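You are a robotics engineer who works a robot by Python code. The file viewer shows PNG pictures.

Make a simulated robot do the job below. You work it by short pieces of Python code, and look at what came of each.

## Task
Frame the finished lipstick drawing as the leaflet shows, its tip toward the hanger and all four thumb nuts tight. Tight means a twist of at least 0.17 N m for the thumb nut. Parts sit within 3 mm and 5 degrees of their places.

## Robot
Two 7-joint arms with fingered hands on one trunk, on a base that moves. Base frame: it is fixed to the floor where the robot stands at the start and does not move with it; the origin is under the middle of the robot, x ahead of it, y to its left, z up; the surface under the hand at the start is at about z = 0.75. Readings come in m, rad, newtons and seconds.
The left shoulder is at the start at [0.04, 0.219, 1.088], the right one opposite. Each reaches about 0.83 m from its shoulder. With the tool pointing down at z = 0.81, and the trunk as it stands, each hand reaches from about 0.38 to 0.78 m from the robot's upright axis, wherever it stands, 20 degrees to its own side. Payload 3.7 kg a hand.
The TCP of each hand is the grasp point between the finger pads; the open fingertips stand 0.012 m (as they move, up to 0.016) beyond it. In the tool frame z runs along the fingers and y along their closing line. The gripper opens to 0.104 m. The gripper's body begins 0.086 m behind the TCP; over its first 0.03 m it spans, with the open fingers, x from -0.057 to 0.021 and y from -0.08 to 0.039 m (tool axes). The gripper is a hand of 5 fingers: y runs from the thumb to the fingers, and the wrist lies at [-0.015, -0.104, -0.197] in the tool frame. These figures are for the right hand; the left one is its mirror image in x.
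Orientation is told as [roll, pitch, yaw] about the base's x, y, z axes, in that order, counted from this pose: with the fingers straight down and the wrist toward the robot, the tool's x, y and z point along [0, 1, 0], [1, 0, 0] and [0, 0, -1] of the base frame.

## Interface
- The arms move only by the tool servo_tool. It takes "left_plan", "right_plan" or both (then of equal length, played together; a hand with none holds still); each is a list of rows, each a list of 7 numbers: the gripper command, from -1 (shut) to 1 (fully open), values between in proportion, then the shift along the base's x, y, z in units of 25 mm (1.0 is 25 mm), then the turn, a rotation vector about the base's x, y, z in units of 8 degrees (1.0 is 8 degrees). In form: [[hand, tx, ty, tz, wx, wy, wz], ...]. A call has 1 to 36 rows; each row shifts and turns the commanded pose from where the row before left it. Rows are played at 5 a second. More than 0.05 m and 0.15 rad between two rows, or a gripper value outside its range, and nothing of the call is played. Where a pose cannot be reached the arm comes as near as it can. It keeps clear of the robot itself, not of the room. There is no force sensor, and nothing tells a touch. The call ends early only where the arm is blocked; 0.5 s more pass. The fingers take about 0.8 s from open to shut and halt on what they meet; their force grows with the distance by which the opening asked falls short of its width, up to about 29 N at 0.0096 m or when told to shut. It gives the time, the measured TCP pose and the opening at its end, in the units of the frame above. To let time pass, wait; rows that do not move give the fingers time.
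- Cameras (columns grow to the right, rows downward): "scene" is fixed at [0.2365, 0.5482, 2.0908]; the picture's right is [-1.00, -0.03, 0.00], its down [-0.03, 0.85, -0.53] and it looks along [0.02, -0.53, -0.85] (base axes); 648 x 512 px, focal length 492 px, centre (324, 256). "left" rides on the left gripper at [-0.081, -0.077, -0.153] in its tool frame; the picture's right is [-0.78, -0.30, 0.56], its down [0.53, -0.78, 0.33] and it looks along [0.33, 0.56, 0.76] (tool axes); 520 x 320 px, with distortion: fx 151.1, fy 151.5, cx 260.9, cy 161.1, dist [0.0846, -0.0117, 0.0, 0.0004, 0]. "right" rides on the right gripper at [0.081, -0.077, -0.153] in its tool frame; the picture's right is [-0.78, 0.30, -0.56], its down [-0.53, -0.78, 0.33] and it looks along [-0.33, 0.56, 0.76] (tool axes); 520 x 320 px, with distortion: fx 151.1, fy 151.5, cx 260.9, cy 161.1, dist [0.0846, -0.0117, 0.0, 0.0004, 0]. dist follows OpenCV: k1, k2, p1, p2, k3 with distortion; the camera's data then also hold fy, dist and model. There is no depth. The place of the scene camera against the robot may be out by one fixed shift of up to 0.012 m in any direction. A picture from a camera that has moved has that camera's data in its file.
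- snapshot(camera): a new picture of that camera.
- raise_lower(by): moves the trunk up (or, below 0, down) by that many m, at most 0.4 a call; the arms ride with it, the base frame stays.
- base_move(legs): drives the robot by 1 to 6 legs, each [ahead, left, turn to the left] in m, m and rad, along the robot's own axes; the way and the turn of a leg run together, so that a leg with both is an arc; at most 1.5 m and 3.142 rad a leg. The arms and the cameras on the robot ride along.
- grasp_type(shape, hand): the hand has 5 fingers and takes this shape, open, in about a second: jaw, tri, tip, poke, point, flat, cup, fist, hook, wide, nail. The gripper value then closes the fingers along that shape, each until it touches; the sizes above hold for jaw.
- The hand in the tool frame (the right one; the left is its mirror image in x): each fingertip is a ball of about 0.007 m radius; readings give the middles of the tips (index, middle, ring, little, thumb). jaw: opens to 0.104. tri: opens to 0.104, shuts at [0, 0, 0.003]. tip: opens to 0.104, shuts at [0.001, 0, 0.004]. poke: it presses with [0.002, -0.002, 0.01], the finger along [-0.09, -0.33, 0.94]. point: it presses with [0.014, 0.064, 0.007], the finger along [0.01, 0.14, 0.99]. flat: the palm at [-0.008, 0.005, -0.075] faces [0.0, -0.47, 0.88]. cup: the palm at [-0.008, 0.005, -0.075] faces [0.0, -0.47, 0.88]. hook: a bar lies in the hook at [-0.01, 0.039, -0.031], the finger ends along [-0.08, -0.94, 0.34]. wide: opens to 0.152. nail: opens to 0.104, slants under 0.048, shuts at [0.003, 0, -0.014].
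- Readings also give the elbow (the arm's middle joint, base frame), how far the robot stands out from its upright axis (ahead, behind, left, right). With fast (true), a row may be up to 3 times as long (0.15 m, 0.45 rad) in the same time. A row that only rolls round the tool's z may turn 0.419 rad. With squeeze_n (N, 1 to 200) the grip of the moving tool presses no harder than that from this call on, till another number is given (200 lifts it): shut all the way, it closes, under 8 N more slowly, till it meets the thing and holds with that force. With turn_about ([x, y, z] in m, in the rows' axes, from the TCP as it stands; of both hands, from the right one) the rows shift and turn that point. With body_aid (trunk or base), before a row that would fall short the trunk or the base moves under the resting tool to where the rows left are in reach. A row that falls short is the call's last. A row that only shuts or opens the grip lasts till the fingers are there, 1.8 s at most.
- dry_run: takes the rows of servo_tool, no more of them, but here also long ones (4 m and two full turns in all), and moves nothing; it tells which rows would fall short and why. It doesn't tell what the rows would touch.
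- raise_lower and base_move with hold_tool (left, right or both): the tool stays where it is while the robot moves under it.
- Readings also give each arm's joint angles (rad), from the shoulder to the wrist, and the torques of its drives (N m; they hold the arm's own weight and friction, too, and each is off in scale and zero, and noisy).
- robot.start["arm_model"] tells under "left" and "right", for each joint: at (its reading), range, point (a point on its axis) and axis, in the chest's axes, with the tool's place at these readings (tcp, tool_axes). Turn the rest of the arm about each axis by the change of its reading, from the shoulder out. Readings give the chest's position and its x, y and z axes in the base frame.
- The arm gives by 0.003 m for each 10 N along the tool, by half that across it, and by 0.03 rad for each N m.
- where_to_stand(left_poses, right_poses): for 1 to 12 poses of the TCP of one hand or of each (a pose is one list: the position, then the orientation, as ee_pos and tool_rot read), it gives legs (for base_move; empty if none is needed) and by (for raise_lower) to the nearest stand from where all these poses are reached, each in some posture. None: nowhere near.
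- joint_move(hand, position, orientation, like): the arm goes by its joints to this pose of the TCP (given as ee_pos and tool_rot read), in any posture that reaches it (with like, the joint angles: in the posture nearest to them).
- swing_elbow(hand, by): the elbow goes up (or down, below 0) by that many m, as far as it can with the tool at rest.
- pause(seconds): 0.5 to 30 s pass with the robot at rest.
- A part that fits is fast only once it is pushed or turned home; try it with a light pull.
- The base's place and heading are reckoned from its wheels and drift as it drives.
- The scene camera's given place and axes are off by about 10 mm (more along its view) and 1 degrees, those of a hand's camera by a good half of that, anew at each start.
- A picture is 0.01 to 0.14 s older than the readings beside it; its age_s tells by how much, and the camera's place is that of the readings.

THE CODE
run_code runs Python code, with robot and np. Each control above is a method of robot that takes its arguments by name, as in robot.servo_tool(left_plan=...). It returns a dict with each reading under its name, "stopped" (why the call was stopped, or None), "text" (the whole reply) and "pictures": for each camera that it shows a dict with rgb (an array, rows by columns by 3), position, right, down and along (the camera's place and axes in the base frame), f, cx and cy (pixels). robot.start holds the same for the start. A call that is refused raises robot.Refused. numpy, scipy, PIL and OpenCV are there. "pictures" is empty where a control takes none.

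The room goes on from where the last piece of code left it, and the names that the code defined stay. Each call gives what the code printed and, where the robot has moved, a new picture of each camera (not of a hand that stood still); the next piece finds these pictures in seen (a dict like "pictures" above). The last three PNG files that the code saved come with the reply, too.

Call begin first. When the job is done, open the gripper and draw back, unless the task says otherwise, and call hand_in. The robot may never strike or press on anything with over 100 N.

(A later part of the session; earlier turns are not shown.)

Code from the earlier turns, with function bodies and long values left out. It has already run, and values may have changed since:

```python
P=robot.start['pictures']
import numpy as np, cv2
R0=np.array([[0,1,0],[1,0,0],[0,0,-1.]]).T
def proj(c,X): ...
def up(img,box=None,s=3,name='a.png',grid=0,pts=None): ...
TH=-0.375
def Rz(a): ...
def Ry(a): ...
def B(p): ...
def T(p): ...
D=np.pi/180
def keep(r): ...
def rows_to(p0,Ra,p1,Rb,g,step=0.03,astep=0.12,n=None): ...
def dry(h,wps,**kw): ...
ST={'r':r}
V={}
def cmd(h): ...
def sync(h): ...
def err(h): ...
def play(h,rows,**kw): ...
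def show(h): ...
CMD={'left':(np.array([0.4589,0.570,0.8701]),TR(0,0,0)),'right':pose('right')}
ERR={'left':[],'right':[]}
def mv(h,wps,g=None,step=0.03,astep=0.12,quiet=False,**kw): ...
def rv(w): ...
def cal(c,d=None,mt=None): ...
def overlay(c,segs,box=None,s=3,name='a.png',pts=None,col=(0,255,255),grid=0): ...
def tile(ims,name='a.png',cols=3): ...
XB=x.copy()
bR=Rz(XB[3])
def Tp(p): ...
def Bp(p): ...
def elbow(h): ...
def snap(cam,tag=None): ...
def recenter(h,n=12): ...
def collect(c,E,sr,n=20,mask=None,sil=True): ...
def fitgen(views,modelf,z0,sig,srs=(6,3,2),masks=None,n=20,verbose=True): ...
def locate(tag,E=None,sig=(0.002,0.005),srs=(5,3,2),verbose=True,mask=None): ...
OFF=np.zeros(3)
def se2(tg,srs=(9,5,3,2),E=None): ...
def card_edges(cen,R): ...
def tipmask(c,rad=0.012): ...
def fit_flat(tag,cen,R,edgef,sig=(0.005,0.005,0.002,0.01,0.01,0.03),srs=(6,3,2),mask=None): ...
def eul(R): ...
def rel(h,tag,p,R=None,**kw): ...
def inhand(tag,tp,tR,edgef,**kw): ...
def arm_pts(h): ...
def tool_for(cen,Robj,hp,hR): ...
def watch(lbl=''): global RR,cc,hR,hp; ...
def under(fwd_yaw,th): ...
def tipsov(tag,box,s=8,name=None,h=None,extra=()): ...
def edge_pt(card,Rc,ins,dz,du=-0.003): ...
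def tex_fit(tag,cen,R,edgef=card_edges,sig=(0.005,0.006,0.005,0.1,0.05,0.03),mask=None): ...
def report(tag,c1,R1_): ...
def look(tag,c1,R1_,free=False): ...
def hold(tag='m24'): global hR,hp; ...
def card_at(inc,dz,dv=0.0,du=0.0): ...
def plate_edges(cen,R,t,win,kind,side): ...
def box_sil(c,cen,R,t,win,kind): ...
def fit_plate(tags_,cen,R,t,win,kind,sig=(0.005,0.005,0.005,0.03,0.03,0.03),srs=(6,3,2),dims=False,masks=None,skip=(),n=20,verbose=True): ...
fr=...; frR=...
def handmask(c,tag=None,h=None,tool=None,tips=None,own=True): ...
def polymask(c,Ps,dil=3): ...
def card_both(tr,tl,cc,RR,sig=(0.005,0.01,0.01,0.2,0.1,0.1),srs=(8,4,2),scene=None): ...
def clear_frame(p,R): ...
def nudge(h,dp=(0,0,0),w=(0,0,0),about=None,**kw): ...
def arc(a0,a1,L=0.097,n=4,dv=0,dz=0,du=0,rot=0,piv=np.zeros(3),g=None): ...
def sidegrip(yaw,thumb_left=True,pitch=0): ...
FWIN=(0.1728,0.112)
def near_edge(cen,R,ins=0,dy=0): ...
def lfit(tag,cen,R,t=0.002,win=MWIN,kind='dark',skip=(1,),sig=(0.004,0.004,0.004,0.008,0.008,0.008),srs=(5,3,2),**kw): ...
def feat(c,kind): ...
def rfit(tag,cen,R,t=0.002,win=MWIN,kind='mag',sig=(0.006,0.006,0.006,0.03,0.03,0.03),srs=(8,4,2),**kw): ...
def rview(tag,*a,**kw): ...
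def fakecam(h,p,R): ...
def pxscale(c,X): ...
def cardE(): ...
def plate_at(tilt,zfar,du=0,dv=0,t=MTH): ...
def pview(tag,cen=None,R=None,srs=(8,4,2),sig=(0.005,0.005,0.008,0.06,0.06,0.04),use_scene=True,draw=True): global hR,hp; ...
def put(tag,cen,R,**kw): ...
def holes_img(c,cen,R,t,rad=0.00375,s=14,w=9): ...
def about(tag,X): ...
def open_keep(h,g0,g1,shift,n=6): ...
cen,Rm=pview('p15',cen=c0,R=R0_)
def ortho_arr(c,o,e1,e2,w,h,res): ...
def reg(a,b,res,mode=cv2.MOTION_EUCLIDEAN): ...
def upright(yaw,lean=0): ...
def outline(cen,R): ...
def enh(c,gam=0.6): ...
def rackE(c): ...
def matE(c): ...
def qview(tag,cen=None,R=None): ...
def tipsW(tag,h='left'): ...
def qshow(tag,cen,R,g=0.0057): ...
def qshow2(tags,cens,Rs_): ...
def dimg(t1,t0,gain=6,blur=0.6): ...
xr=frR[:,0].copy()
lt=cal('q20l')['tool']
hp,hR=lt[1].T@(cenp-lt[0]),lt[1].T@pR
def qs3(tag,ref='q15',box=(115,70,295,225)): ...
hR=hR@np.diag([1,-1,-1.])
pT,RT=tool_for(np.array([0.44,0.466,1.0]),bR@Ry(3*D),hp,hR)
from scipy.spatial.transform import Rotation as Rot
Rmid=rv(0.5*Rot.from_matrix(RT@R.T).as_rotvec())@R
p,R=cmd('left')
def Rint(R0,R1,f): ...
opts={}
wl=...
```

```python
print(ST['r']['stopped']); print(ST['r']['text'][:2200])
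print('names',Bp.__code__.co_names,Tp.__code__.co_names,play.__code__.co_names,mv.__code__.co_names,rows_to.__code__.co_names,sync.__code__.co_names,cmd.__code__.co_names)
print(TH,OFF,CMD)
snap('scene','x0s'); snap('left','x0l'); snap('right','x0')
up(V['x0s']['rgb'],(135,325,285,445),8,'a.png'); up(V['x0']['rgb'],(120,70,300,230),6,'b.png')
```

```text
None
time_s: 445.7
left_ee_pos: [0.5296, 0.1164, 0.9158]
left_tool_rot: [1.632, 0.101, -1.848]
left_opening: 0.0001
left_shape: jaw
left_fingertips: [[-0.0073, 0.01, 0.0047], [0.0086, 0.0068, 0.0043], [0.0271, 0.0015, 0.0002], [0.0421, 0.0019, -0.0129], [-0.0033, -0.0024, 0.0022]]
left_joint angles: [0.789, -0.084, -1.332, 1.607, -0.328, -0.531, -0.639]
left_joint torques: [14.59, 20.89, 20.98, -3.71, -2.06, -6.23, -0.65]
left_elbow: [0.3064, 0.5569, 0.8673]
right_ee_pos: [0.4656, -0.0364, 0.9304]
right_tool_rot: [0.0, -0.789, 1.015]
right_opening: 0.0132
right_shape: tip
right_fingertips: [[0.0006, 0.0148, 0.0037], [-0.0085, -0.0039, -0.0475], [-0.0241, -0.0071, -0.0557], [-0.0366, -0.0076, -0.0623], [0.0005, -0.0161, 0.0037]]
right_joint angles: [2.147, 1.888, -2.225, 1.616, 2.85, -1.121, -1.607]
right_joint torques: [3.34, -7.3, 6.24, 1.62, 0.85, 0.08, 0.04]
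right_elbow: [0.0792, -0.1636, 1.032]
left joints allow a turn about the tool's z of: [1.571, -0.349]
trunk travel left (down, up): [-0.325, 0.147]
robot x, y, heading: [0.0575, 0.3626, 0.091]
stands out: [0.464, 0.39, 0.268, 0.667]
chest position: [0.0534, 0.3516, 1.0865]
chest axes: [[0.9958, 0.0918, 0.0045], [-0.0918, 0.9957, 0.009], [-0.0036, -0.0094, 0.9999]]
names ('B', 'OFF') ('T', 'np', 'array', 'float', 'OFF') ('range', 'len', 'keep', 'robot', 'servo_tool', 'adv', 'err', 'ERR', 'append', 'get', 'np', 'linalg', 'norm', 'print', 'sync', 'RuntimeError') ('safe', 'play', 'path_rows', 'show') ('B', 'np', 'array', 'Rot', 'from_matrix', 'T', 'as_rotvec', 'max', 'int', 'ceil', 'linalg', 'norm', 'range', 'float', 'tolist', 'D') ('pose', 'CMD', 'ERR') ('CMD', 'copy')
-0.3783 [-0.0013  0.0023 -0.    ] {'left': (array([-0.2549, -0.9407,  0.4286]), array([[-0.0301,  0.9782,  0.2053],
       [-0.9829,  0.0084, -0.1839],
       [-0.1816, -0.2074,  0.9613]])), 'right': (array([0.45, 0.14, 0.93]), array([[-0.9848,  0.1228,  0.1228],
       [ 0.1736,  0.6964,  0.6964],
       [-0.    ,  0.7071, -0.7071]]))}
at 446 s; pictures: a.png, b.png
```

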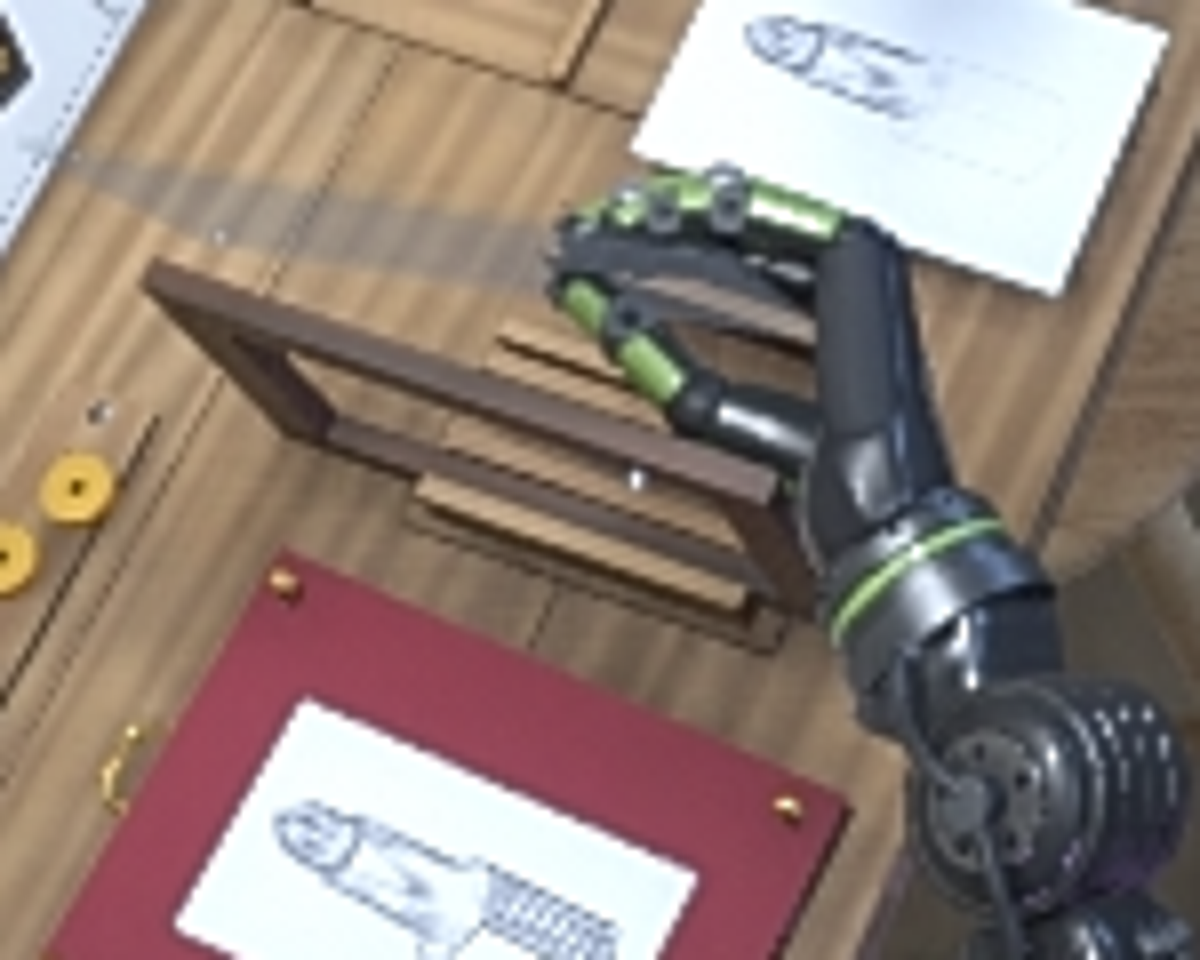

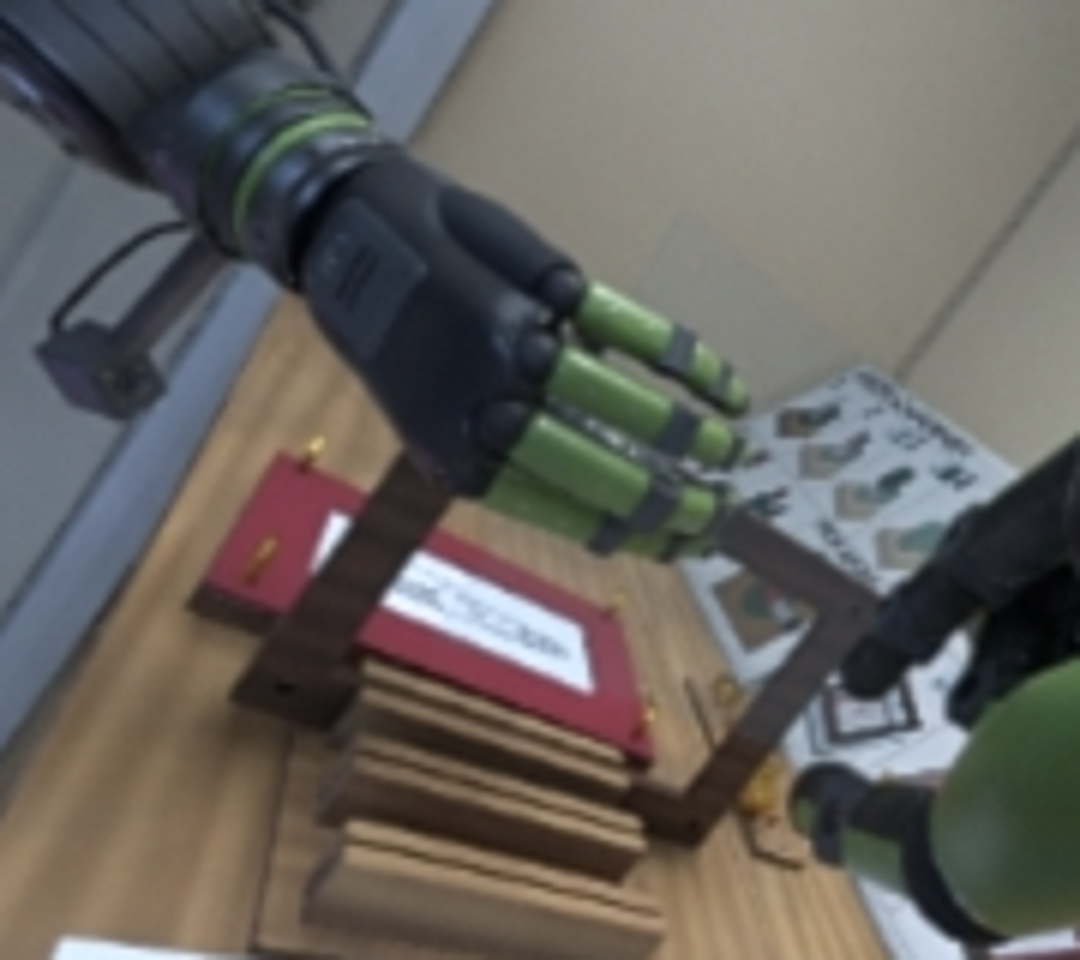

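```python
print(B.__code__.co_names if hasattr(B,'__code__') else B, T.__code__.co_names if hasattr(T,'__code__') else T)
R_hand_level=RT.copy()
dbase=-(RT@np.array([0,0,1.02-0.923])); print(dbase)
n=10
rows=[[-1]+list(dbase/n/0.025)+[0,0,0]]*n
r=robot.servo_tool(left_plan=rows)
print(r['stopped']); print(r['text'][:1500])
ST['r']=r
```

```text
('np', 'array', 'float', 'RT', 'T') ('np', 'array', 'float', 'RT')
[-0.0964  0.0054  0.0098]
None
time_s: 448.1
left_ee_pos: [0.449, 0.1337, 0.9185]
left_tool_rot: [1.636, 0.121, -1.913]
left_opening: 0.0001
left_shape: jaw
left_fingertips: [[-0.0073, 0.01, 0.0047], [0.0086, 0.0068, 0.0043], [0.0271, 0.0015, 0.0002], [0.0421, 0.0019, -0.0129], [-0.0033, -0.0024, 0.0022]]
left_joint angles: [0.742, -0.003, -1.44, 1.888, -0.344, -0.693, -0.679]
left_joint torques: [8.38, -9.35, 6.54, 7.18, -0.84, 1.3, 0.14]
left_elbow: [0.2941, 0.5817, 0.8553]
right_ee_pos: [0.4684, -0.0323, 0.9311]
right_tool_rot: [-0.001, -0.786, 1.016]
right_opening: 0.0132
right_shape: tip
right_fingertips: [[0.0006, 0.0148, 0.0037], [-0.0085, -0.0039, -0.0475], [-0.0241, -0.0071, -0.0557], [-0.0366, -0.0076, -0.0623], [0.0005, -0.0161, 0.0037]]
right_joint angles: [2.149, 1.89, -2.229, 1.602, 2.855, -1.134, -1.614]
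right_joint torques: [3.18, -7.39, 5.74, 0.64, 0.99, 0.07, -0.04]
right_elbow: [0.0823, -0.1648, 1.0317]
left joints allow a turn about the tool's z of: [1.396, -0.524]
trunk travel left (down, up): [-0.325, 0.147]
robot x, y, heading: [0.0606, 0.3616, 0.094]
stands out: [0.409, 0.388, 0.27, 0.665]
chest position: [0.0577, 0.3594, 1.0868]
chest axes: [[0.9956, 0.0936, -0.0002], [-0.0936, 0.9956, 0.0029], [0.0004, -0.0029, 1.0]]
at 448 s; pictures: scene, right, left
```

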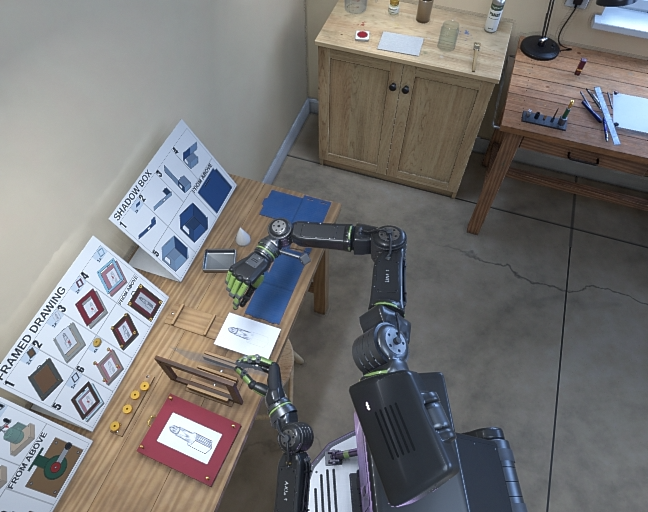

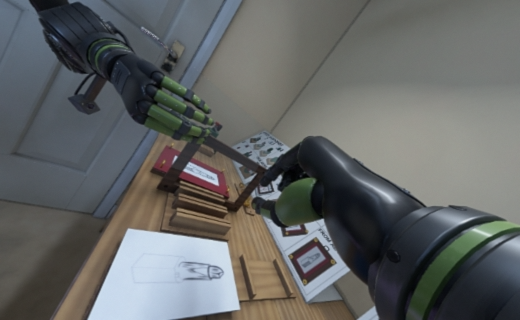

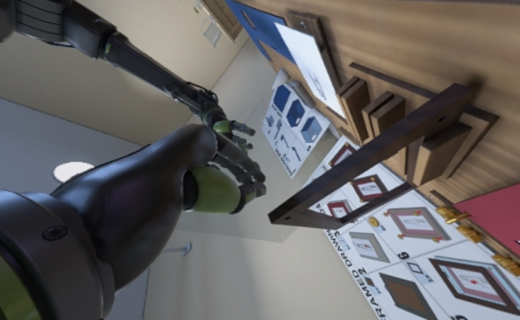

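```python
RT=Rz(TH)
print(Tp(r['left_ee_pos']), Tp(r['right_ee_pos']), cmd('right')[0])
CMD['left']=(p.copy(),R.copy()); 
try: print(ERR)
except Exception as e: print(e)
keep(r)
import types,copy
used=set()
for n_,f_ in list(globals().items()):
    if isinstance(f_,types.FunctionType):
        st=[f_.__code__]
        while st:
            co=st.pop(); used|=set(co.co_names); st+=[k for k in co.co_consts if isinstance(k,types.CodeType)]
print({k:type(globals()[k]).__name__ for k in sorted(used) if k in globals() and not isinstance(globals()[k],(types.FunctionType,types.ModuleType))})
show('left'); show('right')
```

```text
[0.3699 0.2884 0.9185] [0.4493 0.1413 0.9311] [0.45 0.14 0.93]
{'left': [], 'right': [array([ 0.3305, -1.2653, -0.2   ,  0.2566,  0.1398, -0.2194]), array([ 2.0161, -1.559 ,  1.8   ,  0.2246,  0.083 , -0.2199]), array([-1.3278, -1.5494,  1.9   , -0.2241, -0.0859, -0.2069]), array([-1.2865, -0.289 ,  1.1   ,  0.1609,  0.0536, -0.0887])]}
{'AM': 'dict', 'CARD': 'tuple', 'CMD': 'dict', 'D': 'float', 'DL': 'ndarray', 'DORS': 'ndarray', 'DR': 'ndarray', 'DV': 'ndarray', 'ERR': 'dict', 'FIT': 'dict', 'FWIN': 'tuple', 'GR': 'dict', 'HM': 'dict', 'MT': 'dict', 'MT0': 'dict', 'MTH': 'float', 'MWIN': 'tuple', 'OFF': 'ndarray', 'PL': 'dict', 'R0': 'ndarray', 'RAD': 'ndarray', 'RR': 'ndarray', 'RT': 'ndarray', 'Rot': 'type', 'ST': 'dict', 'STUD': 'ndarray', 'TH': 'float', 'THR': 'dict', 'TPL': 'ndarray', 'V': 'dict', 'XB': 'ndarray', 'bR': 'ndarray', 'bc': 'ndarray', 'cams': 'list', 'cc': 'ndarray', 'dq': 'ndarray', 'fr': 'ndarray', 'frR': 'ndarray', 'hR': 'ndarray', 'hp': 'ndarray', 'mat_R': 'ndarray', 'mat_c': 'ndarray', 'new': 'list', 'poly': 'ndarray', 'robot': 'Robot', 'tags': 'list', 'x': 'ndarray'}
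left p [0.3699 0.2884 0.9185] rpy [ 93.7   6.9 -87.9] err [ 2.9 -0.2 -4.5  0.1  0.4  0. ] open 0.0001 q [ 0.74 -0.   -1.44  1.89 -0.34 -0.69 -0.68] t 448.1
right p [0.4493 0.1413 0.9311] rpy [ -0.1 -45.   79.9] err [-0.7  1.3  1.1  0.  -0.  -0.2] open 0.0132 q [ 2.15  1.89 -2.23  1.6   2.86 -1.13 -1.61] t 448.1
at 448 s; pictures: none, as the robot has not moved
```

```python
_PROT={k:copy.deepcopy(globals()[k]) for k in ['RT','R0','RR','D','OFF','TH','XB','STUD','DL','DR','DORS','RAD','TPL']}
_PF={k:globals()[k] for k in ['B','T','Bp','Tp','Rx','Ry','Rz','rv','eul','TR','cmd','pose','err','adv','safe','path_rows','rows_to','keep','cal','proj','ray','onz','tri','up','top','tile','under','show','sync','Rot','V','ST','CMD','GR']}
def guard():
    for k,v in _PROT.items():
        assert np.array_equal(np.asarray(globals()[k]),np.asarray(v)), 'global %s was overwritten'%k
    for k,v in _PF.items():
        assert globals()[k] is v, 'global %s was overwritten'%k
_play0=play
def play(h,rows,**kw):
    guard(); return _play0(h,rows,**kw)
guard()
print(np.round(R0,3))
qview('q23')
cs_=cal('q23s'); cq=cal('q23')
f1,fR1=fit_plate([cs_,cq],fr+0.010*xr,frR,0.0106,FWIN,'dark',sig=(0.01,0.002,0.001,0.02,0.002,0.01),srs=(5,3,2),n=30,masks=[handmask(cs_,'q23l','left',cal('q23l')['tool']),handmask(cq,'q23')|handmask(cq,'q23l','left',cal('q23l')['tool'])])
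print(f1,f1-fr,np.round(fR1,3))
a=overlay(cs_,[e[2:4] for e in box_sil(cs_,f1,fR1,0.0106,FWIN,'')],(135,325,285,445),6,None)
b=overlay(dimg('q23s','p15s',3),[],(100,310,290,500),4.5,None)
c=overlay(enh(cal('q23l')),[],(180,80,340,260),5,None)
d=overlay(dimg('q23','q0',5),[],(130,40,310,220),5,None)
tile([a,b,c,d],'a.png',2)
```

```text
[[ 0.  1.  0.]
 [ 1.  0.  0.]
 [ 0.  0. -1.]]
  fit n 423 inl 0.81 med 0.21 sd [0.1 0.1 0.1 1.5 1.4 1. ] 
[0.471  0.3417 0.8388] [0.014  0.0023 0.0014] [[ 0.997  0.004  0.073]
 [ 0.073  0.013 -0.997]
 [-0.005  1.     0.013]]
at 448 s; pictures: a.png
```

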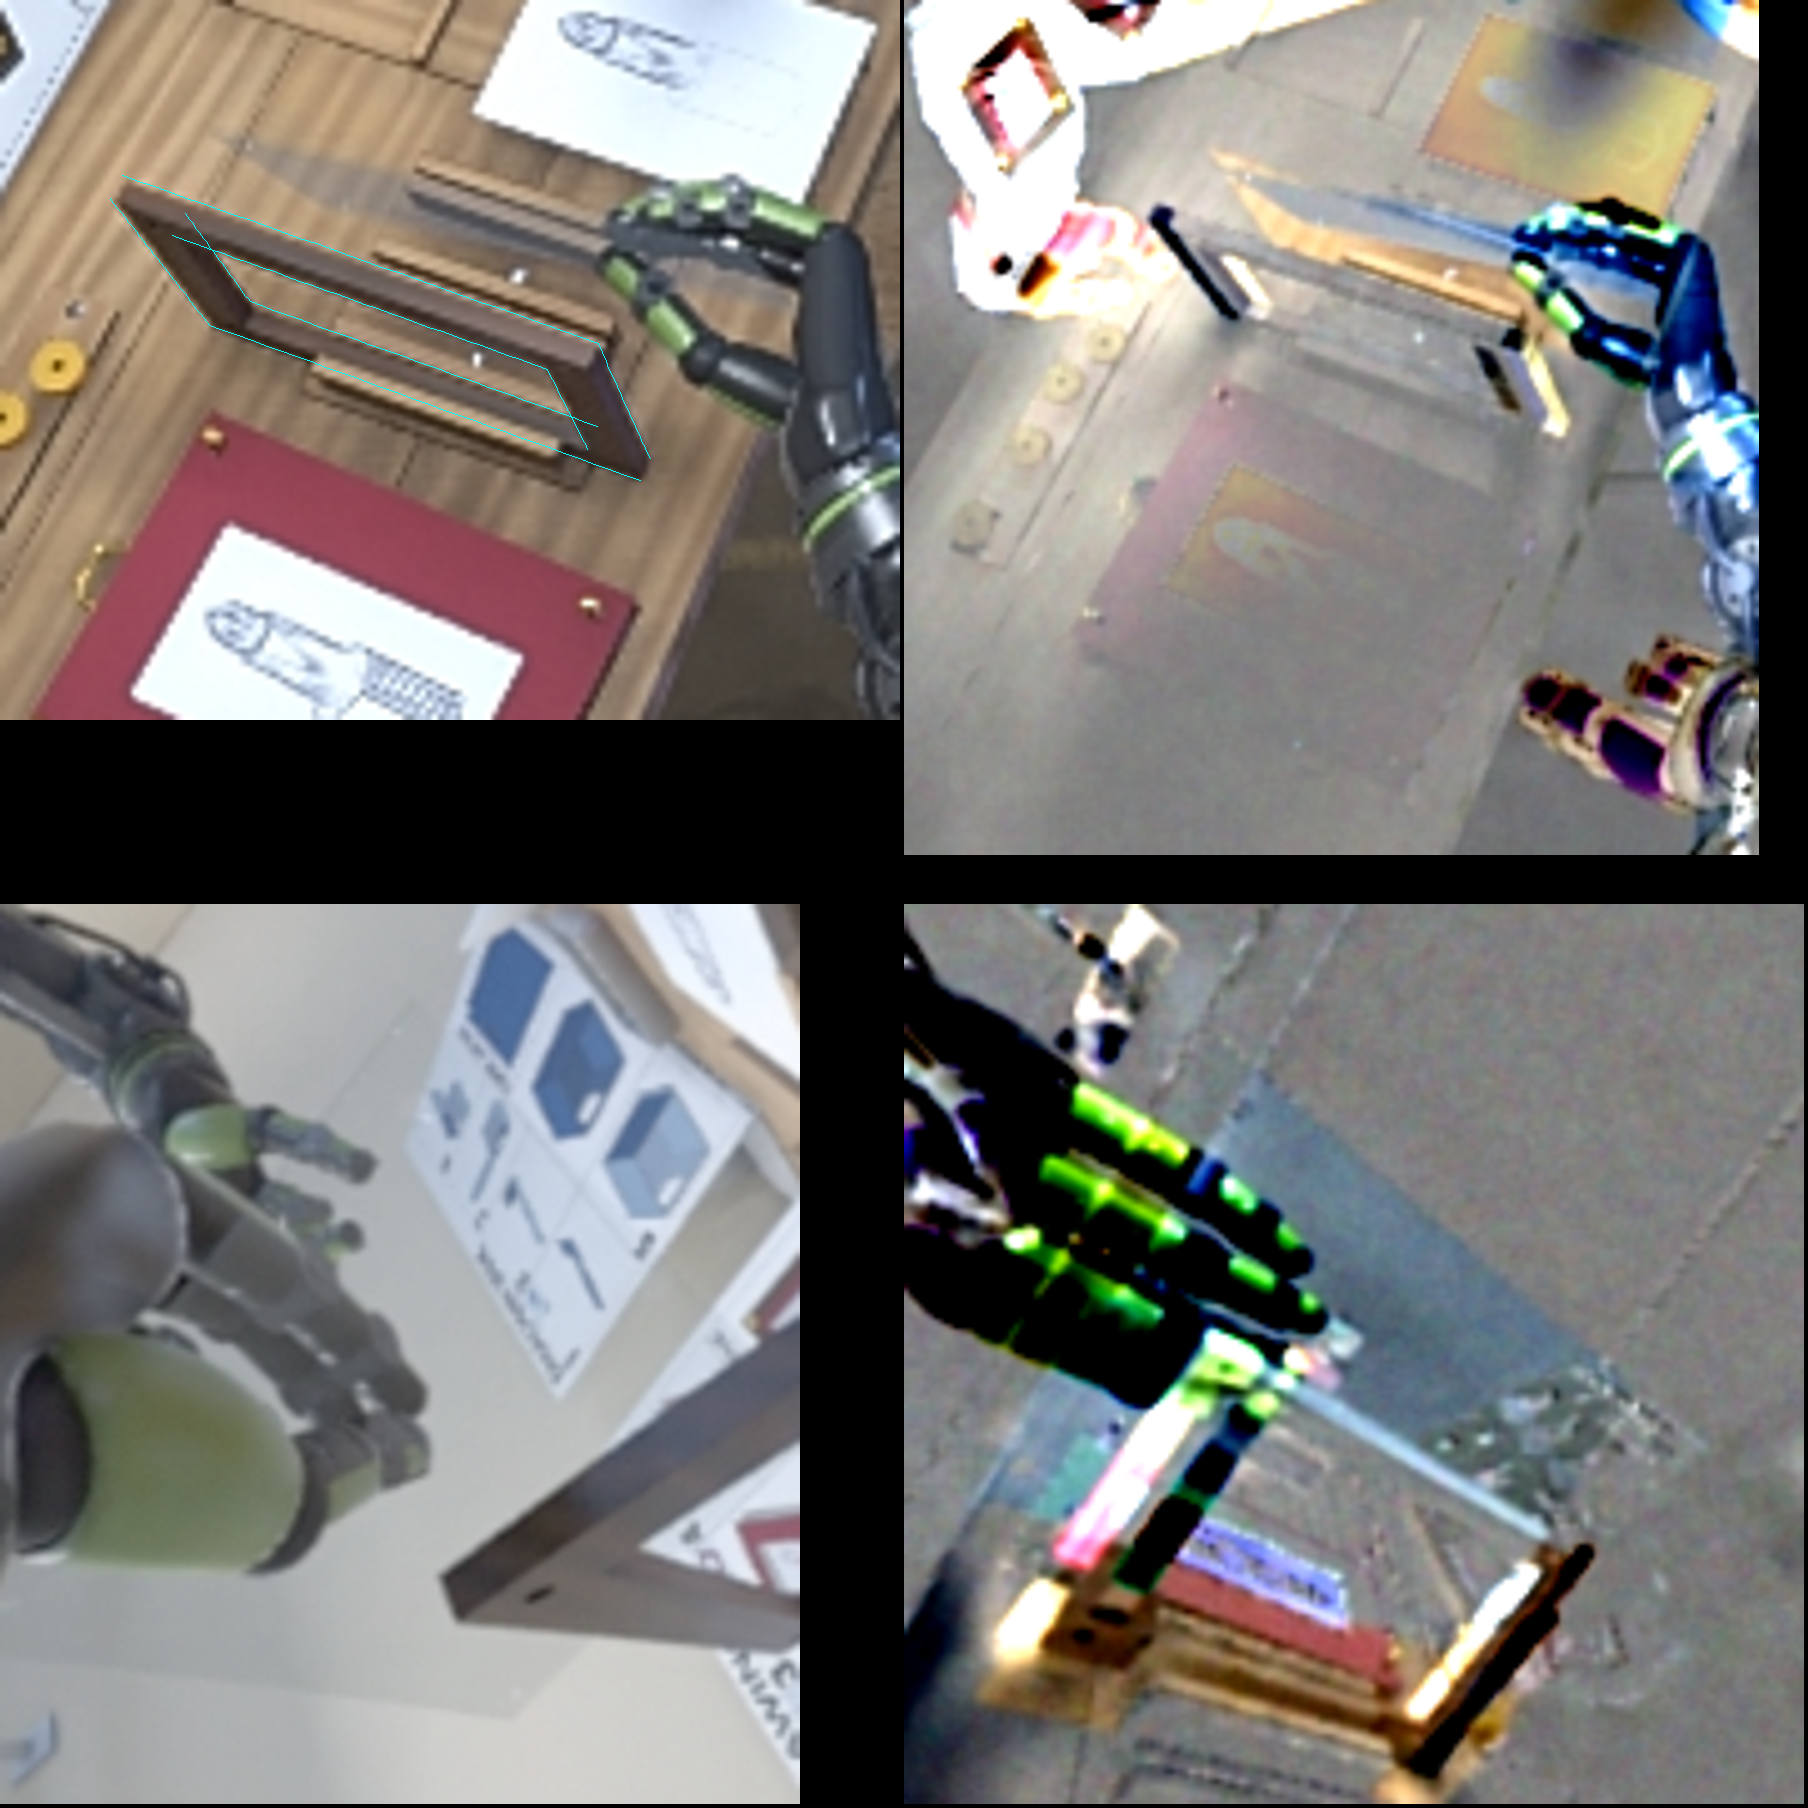

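```python
fr_old,frR_old=fr.copy(),frR.copy()
fr=np.array([0.471,0.3405,0.8373])
from scipy.optimize import least_squares
CN={'FL':(1,1),'FR':(1,-1),'NR':(-1,-1),'NL':(-1,1)}
def corner(cen,Rp,k): return cen+Rp@[CN[k][0]*XB[4]/2,CN[k][1]*XB[5]/2,0]
def pfit(obs,cen,Rp,sig=(0.01,0.01,0.01,0.2,0.2,0.2),extra=None):
    """obs: (cam,'FL',uv) corner or (cam,('FL','FR'),uv) point on edge"""
    def mod(z): return cen+z[:3],rv(z[3:])@Rp
    def res(z):
        c_,R_=mod(z); o=[]
        for cam,k,uv in obs:
            if isinstance(k,str): o+=list(proj(cam,corner(c_,R_,k))[0]-uv)
            else:
                P=corner(c_,R_,k[0])+np.linspace(0,1,60)[:,None]*(corner(c_,R_,k[1])-corner(c_,R_,k[0])); q=proj(cam,P)
                i=int(np.clip(np.argmin(np.linalg.norm(q-uv,axis=1)),0,58)); t_=q[i+1]-q[i]; t_/=np.linalg.norm(t_); o.append((uv[0]-q[i,0])*t_[1]-(uv[1]-q[i,1])*t_[0])
        if extra: o+=list(extra(c_,R_))
        return np.r_[np.array(o)/0.5,z/np.array(sig)]
    s=least_squares(res,np.zeros(6),x_scale=sig); print('res px',np.round(s.fun[:-6]*0.5,1))
    return mod(s.x)
cl=cal('q23l'); lt=cl['tool']; cen,Rp=lt[0]+lt[1]@hp,lt[1]@hR
# object y points down now: 'R' side = top
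obs=[(cl,'NL',np.array([261.9,98.1])),(cl,'FR',np.array([282.9,242.3])),(cl,('NL','NR'),np.array([227.5,142.3])),
     (cq,'NR',np.array([201.1,72.7])),(cq,('NR','FR'),np.array([286.7,146.7])),(cs_,'FR',np.array([169.5,347.3])),(cs_,'FL',np.array([190.3,359.5]))]
cen,Rp=pfit(obs,cen,Rp)
hp,hR=lt[1].T@(cen-lt[0]),lt[1].T@Rp
print(cen,np.round(Rp,3),hp,np.round(hR,3))
```

```text
res px [-0.3 -0.1  2.3  0.1  1.  -1.6 -1.2  1.  -1.4 -2.6 -3.9  0.1]
[0.4255 0.2853 0.9247] [[ 0.944  0.034 -0.329]
 [ 0.33  -0.153  0.932]
 [-0.019 -0.988 -0.155]] [0.0006 0.0048 0.0571] [[-0.119 -0.962 -0.247]
 [-0.291  0.271 -0.917]
 [ 0.949 -0.038 -0.312]]
at 448 s; pictures: none, as the robot has not moved
```

```python
def pov(tag,cen,Rp,ref='q0',boxes=((150,325,290,400),(170,80,350,270),(130,40,310,220))):
    O=outline(cen,Rp)
    a=overlay(enh(cal(tag+'s'),0.9),O,boxes[0],6,None); a2=overlay(enh(cal(tag+'s'),0.9),[],boxes[0],6,None)
    c=overlay(enh(cal(tag+'l')),O,boxes[1],4.5,None)
    d=overlay(dimg(tag,ref,5),O,boxes[2],4.7,None)
    tile([a,a2,c,d],'a.png',2)
pov('q23',cen,Rp)
```

```text
at 448 s; pictures: a.png
```

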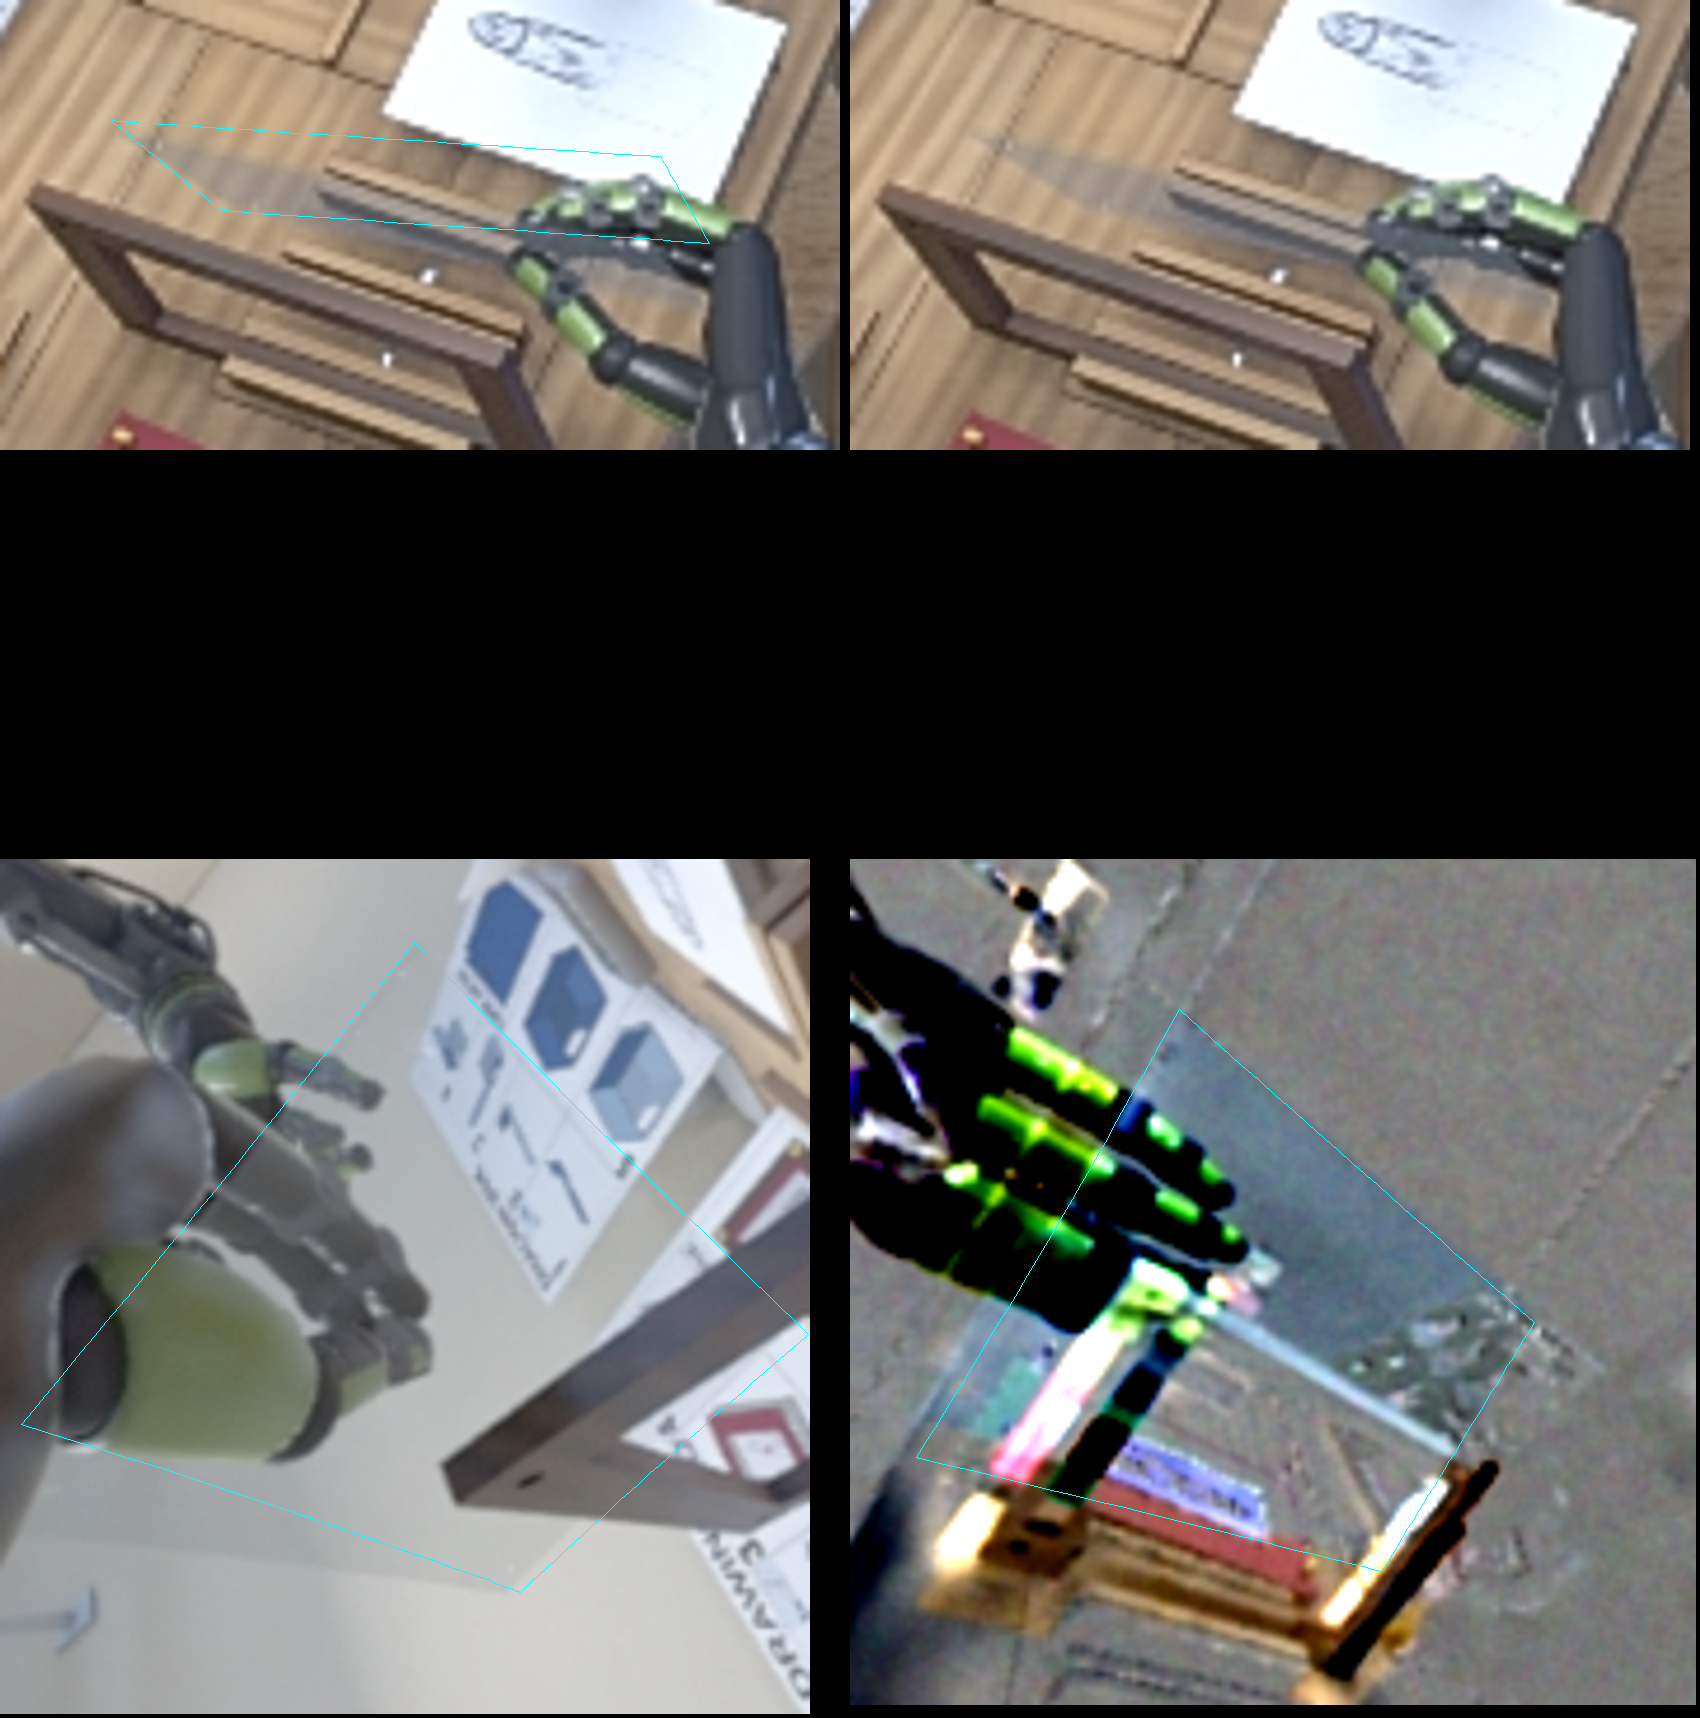

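```python
def px(box,s,x,y): return np.array([box[0]+x/s-0.5,box[1]+y/s-0.5])
bs=(150,325); bl=(170,80); br=(130,40)
obs=[(cl,('NL','NR'),np.array([227.5,142.3])),(cl,('NL','NR'),px(bl,4.5,330,1035-859)),(cl,'FR',np.array([282.9,242.3])),(cl,('NR','FR'),px(bl,4.5,20,1535-859)),
     (cq,'NR',np.array([201.1,72.7])),(cq,('NR','FR'),px(br,4.7,1450-850,1250-859)),(cq,('NL','NR'),px(br,4.7,930-850,1405-859)),
     (cs_,'FR',px(bs,6,122,135)),(cs_,('NR','FR'),px(bs,6,320,180)),(cs_,('NL','FL'),px(bs,6,480,262)),(cs_,('NL','FL'),px(bs,6,670,305))]
cen,Rp=pfit(obs,cen,Rp)
hp,hR=lt[1].T@(cen-lt[0]),lt[1].T@Rp
print(cen,np.round(Rp,3),hp,np.round(hR,3))
pov('q23',cen,Rp)
p,R=cmd('left'); print(p)
print(dry('left',[(np.array([p[0],p[1],1.03]),R)]), Bp([p[0],p[1],1.03]))
```

```text
res px [-2.6 -3.7  4.6  0.5 -1.5 -3.2 -4.8  0.5 -5.  -2.4 -1.   2.8  2.8  4.8]
[0.4204 0.2949 0.9255] [[ 0.973 -0.005 -0.231]
 [ 0.225 -0.205  0.952]
 [-0.052 -0.979 -0.198]] [ 0.0006 -0.005   0.0523] [[-0.142 -0.944 -0.298]
 [-0.182  0.321 -0.929]
 [ 0.973 -0.078 -0.218]]
[0.367  0.2886 0.923 ]
every row is in reach
left fingertips at the last pose, as now bent (base frame): [[0.451, 0.123, 1.02], [0.45, 0.126, 1.036], [0.446, 0.13, 1.054], [0.431, 0.133, 1.068], [0.452, 0.136, 1.025]] [0.4463 0.135  1.03  ]
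at 448 s; pictures: scene, a.png
```

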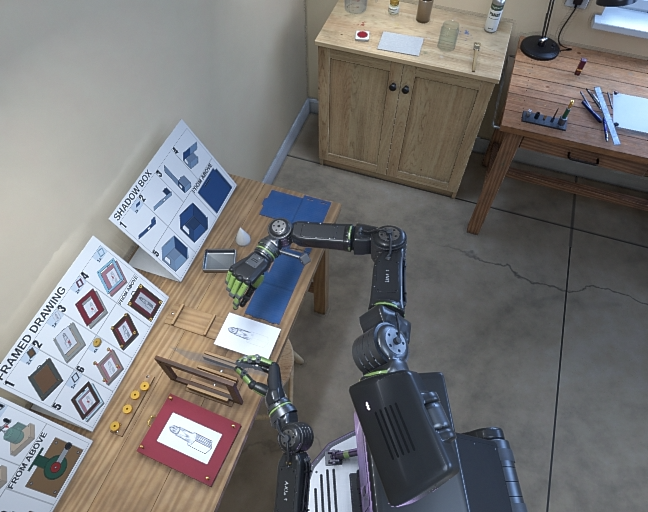

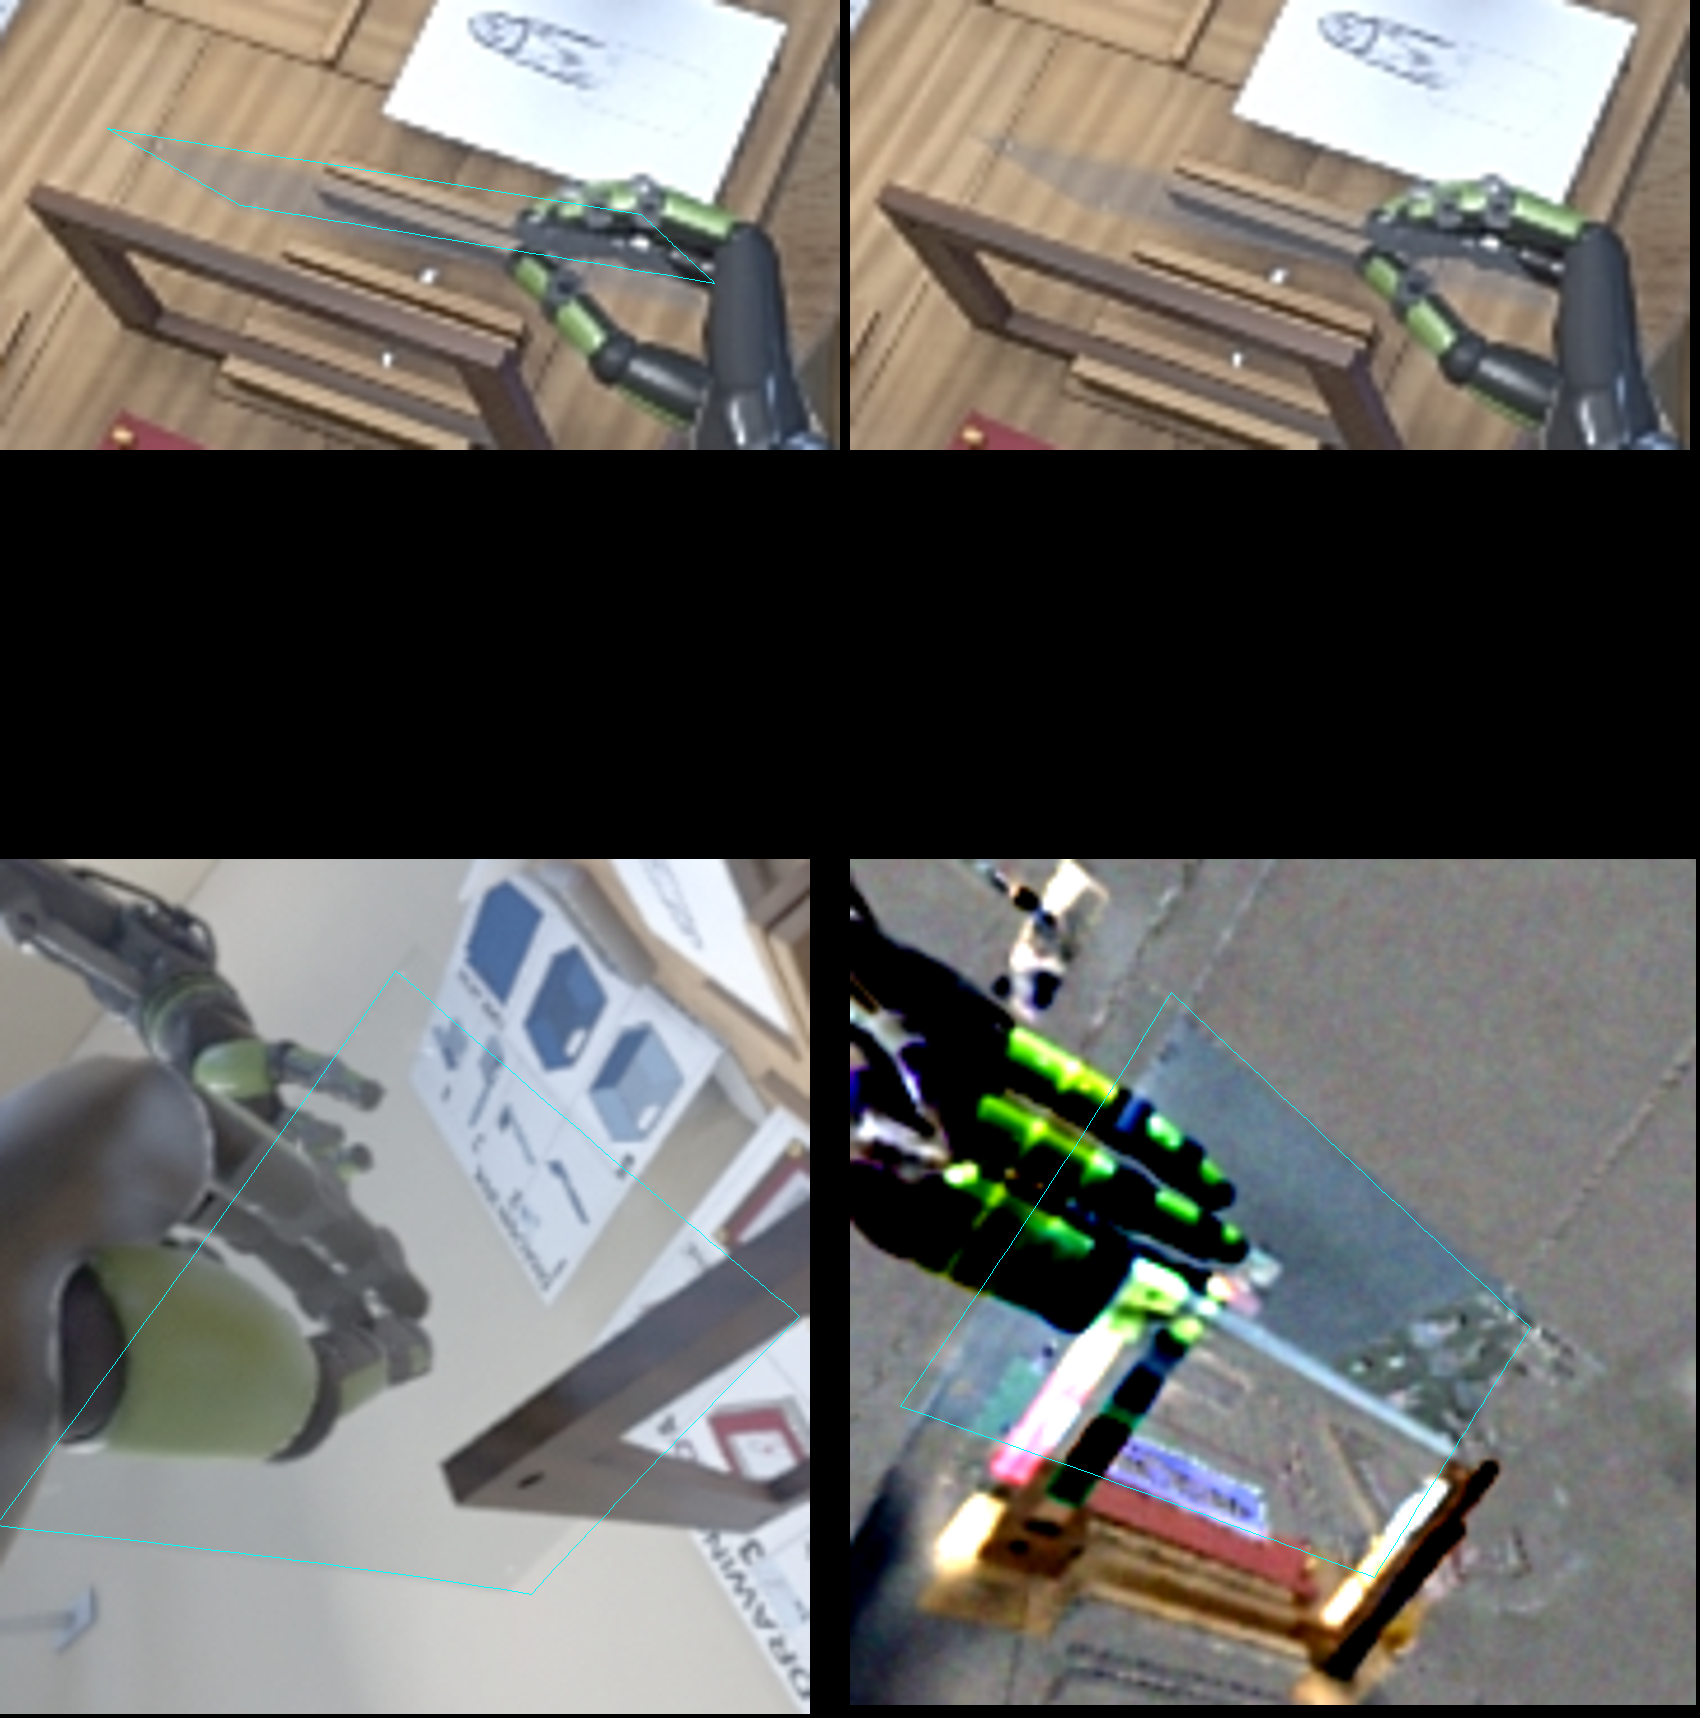

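```python
cen,Rp=pfit([o for o in obs if o[0] is not cl],cen,Rp,extra=lambda c_,R_:[(R_[:,2]@(lt[0]+lt[1]@[0,0.0025,0.003]-c_))/0.002])
hp,hR=lt[1].T@(cen-lt[0]),lt[1].T@Rp
print(cen,np.round(Rp,3),hp,np.round(hR,3))
mv('left',[(np.array([p[0],p[1],1.03]),R)],step=0.015); print(elbow('left'),ST['r']['left_fingertips'])
p,R=cmd('left')
p_lv,R_lv=tool_for(np.array([0.44,0.466,0.98]),bR@Ry(-3*D),hp,hR)
wl=[(np.array([0.375,0.36,1.03]),Rint(R,R_lv,0.5)),(p_lv,R_lv)]
print(p_lv,np.round(R_lv,2)); print(dry('left',wl), Bp(p_lv))
```

```text
res px [-1.7 -0.4  1.3 -0.8 -4.4 -0.7  2.  -0.5  1.3 -0.7]
[0.4249 0.3006 0.9227] [[ 0.974 -0.002 -0.229]
 [ 0.225 -0.163  0.961]
 [-0.039 -0.987 -0.158]] [-0.0032 -0.0102  0.0568] [[-0.129 -0.957 -0.259]
 [-0.184  0.28  -0.942]
 [ 0.975 -0.074 -0.212]]
left p [0.3696 0.2873 1.0263] rpy [ 93.8   6.9 -88. ] err [ 2.6 -1.3 -3.7 -0.   0.3 -0. ] open 0.0001 q [ 1.25 -0.05 -1.51  2.   -0.1  -0.95 -0.39] t 450.0
[0.1385 0.6756 0.9879] [[-0.0073, 0.01, 0.0047], [0.012, 0.005, 0.004], [0.0271, 0.0015, 0.0002], [0.0421, 0.0019, -0.0129], [-0.0033, -0.0024, 0.0022]]
[0.3823 0.4691 0.9786] [[-0.1  -0.14  0.99]
 [-0.96  0.28 -0.06]
 [-0.27 -0.95 -0.16]]
every row is in reach
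left fingertips at the last pose, as now bent (base frame): [[0.537, 0.302, 0.968], [0.528, 0.285, 0.968], [0.517, 0.273, 0.969], [0.499, 0.265, 0.966], [0.533, 0.296, 0.98]] [0.5273 0.297  0.9786]
at 450 s; pictures: scene, left
```

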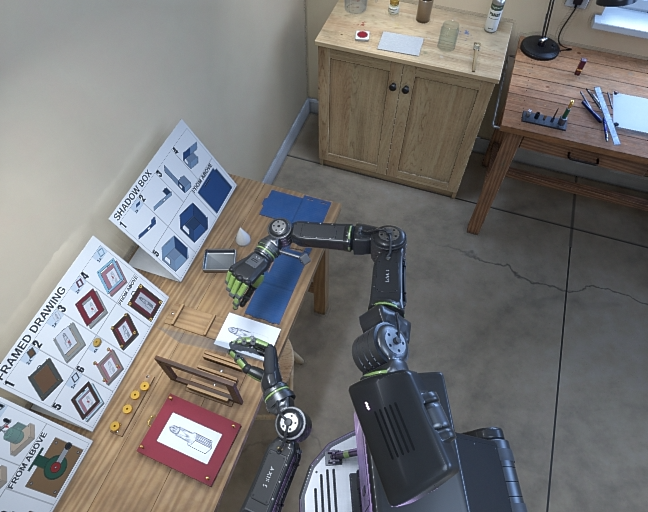

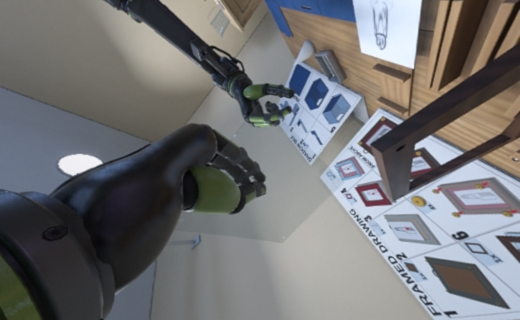

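```python
mv('left',wl,step=0.02,astep=0.09); print(ST['r']['left_fingertips'], elbow('left'))
qview('q24')
lt=cal('q24l')['tool']; cen,Rp=lt[0]+lt[1]@hp,lt[1]@hR
P=np.array([o[0] for o in outline(cen,Rp)])
overlay(enh(cal('q24s'),0.9),[],(100,340,280,500),6,'a.png',pts=proj(cal('q24s'),P))
overlay(enh(cal('q24l')),[],(150,60,450,300),4,'b.png',pts=proj(cal('q24l'),P))
overlay(dimg('q24','q0'),[],(120,20,330,200),5,'c.png',pts=proj(cal('q24'),P))
```

```text
left p [0.3877 0.4695 0.9756] rpy [-58.7  71.9 116.6] err [ 5.4  0.4 -3.   0.   0.   0. ] open 0.0001 q [ 2.17 -0.02 -2.01  1.98  1.1  -1.06 -1.59] t 454.5
[[-0.0073, 0.01, 0.0047], [0.0089, 0.0059, 0.0047], [0.0271, 0.0015, 0.0002], [0.0421, 0.0019, -0.0129], [-0.0033, -0.0024, 0.0022]] [0.105  0.6653 1.2583]
at 454 s; pictures: scene, left, a.png, b.png, c.png
```

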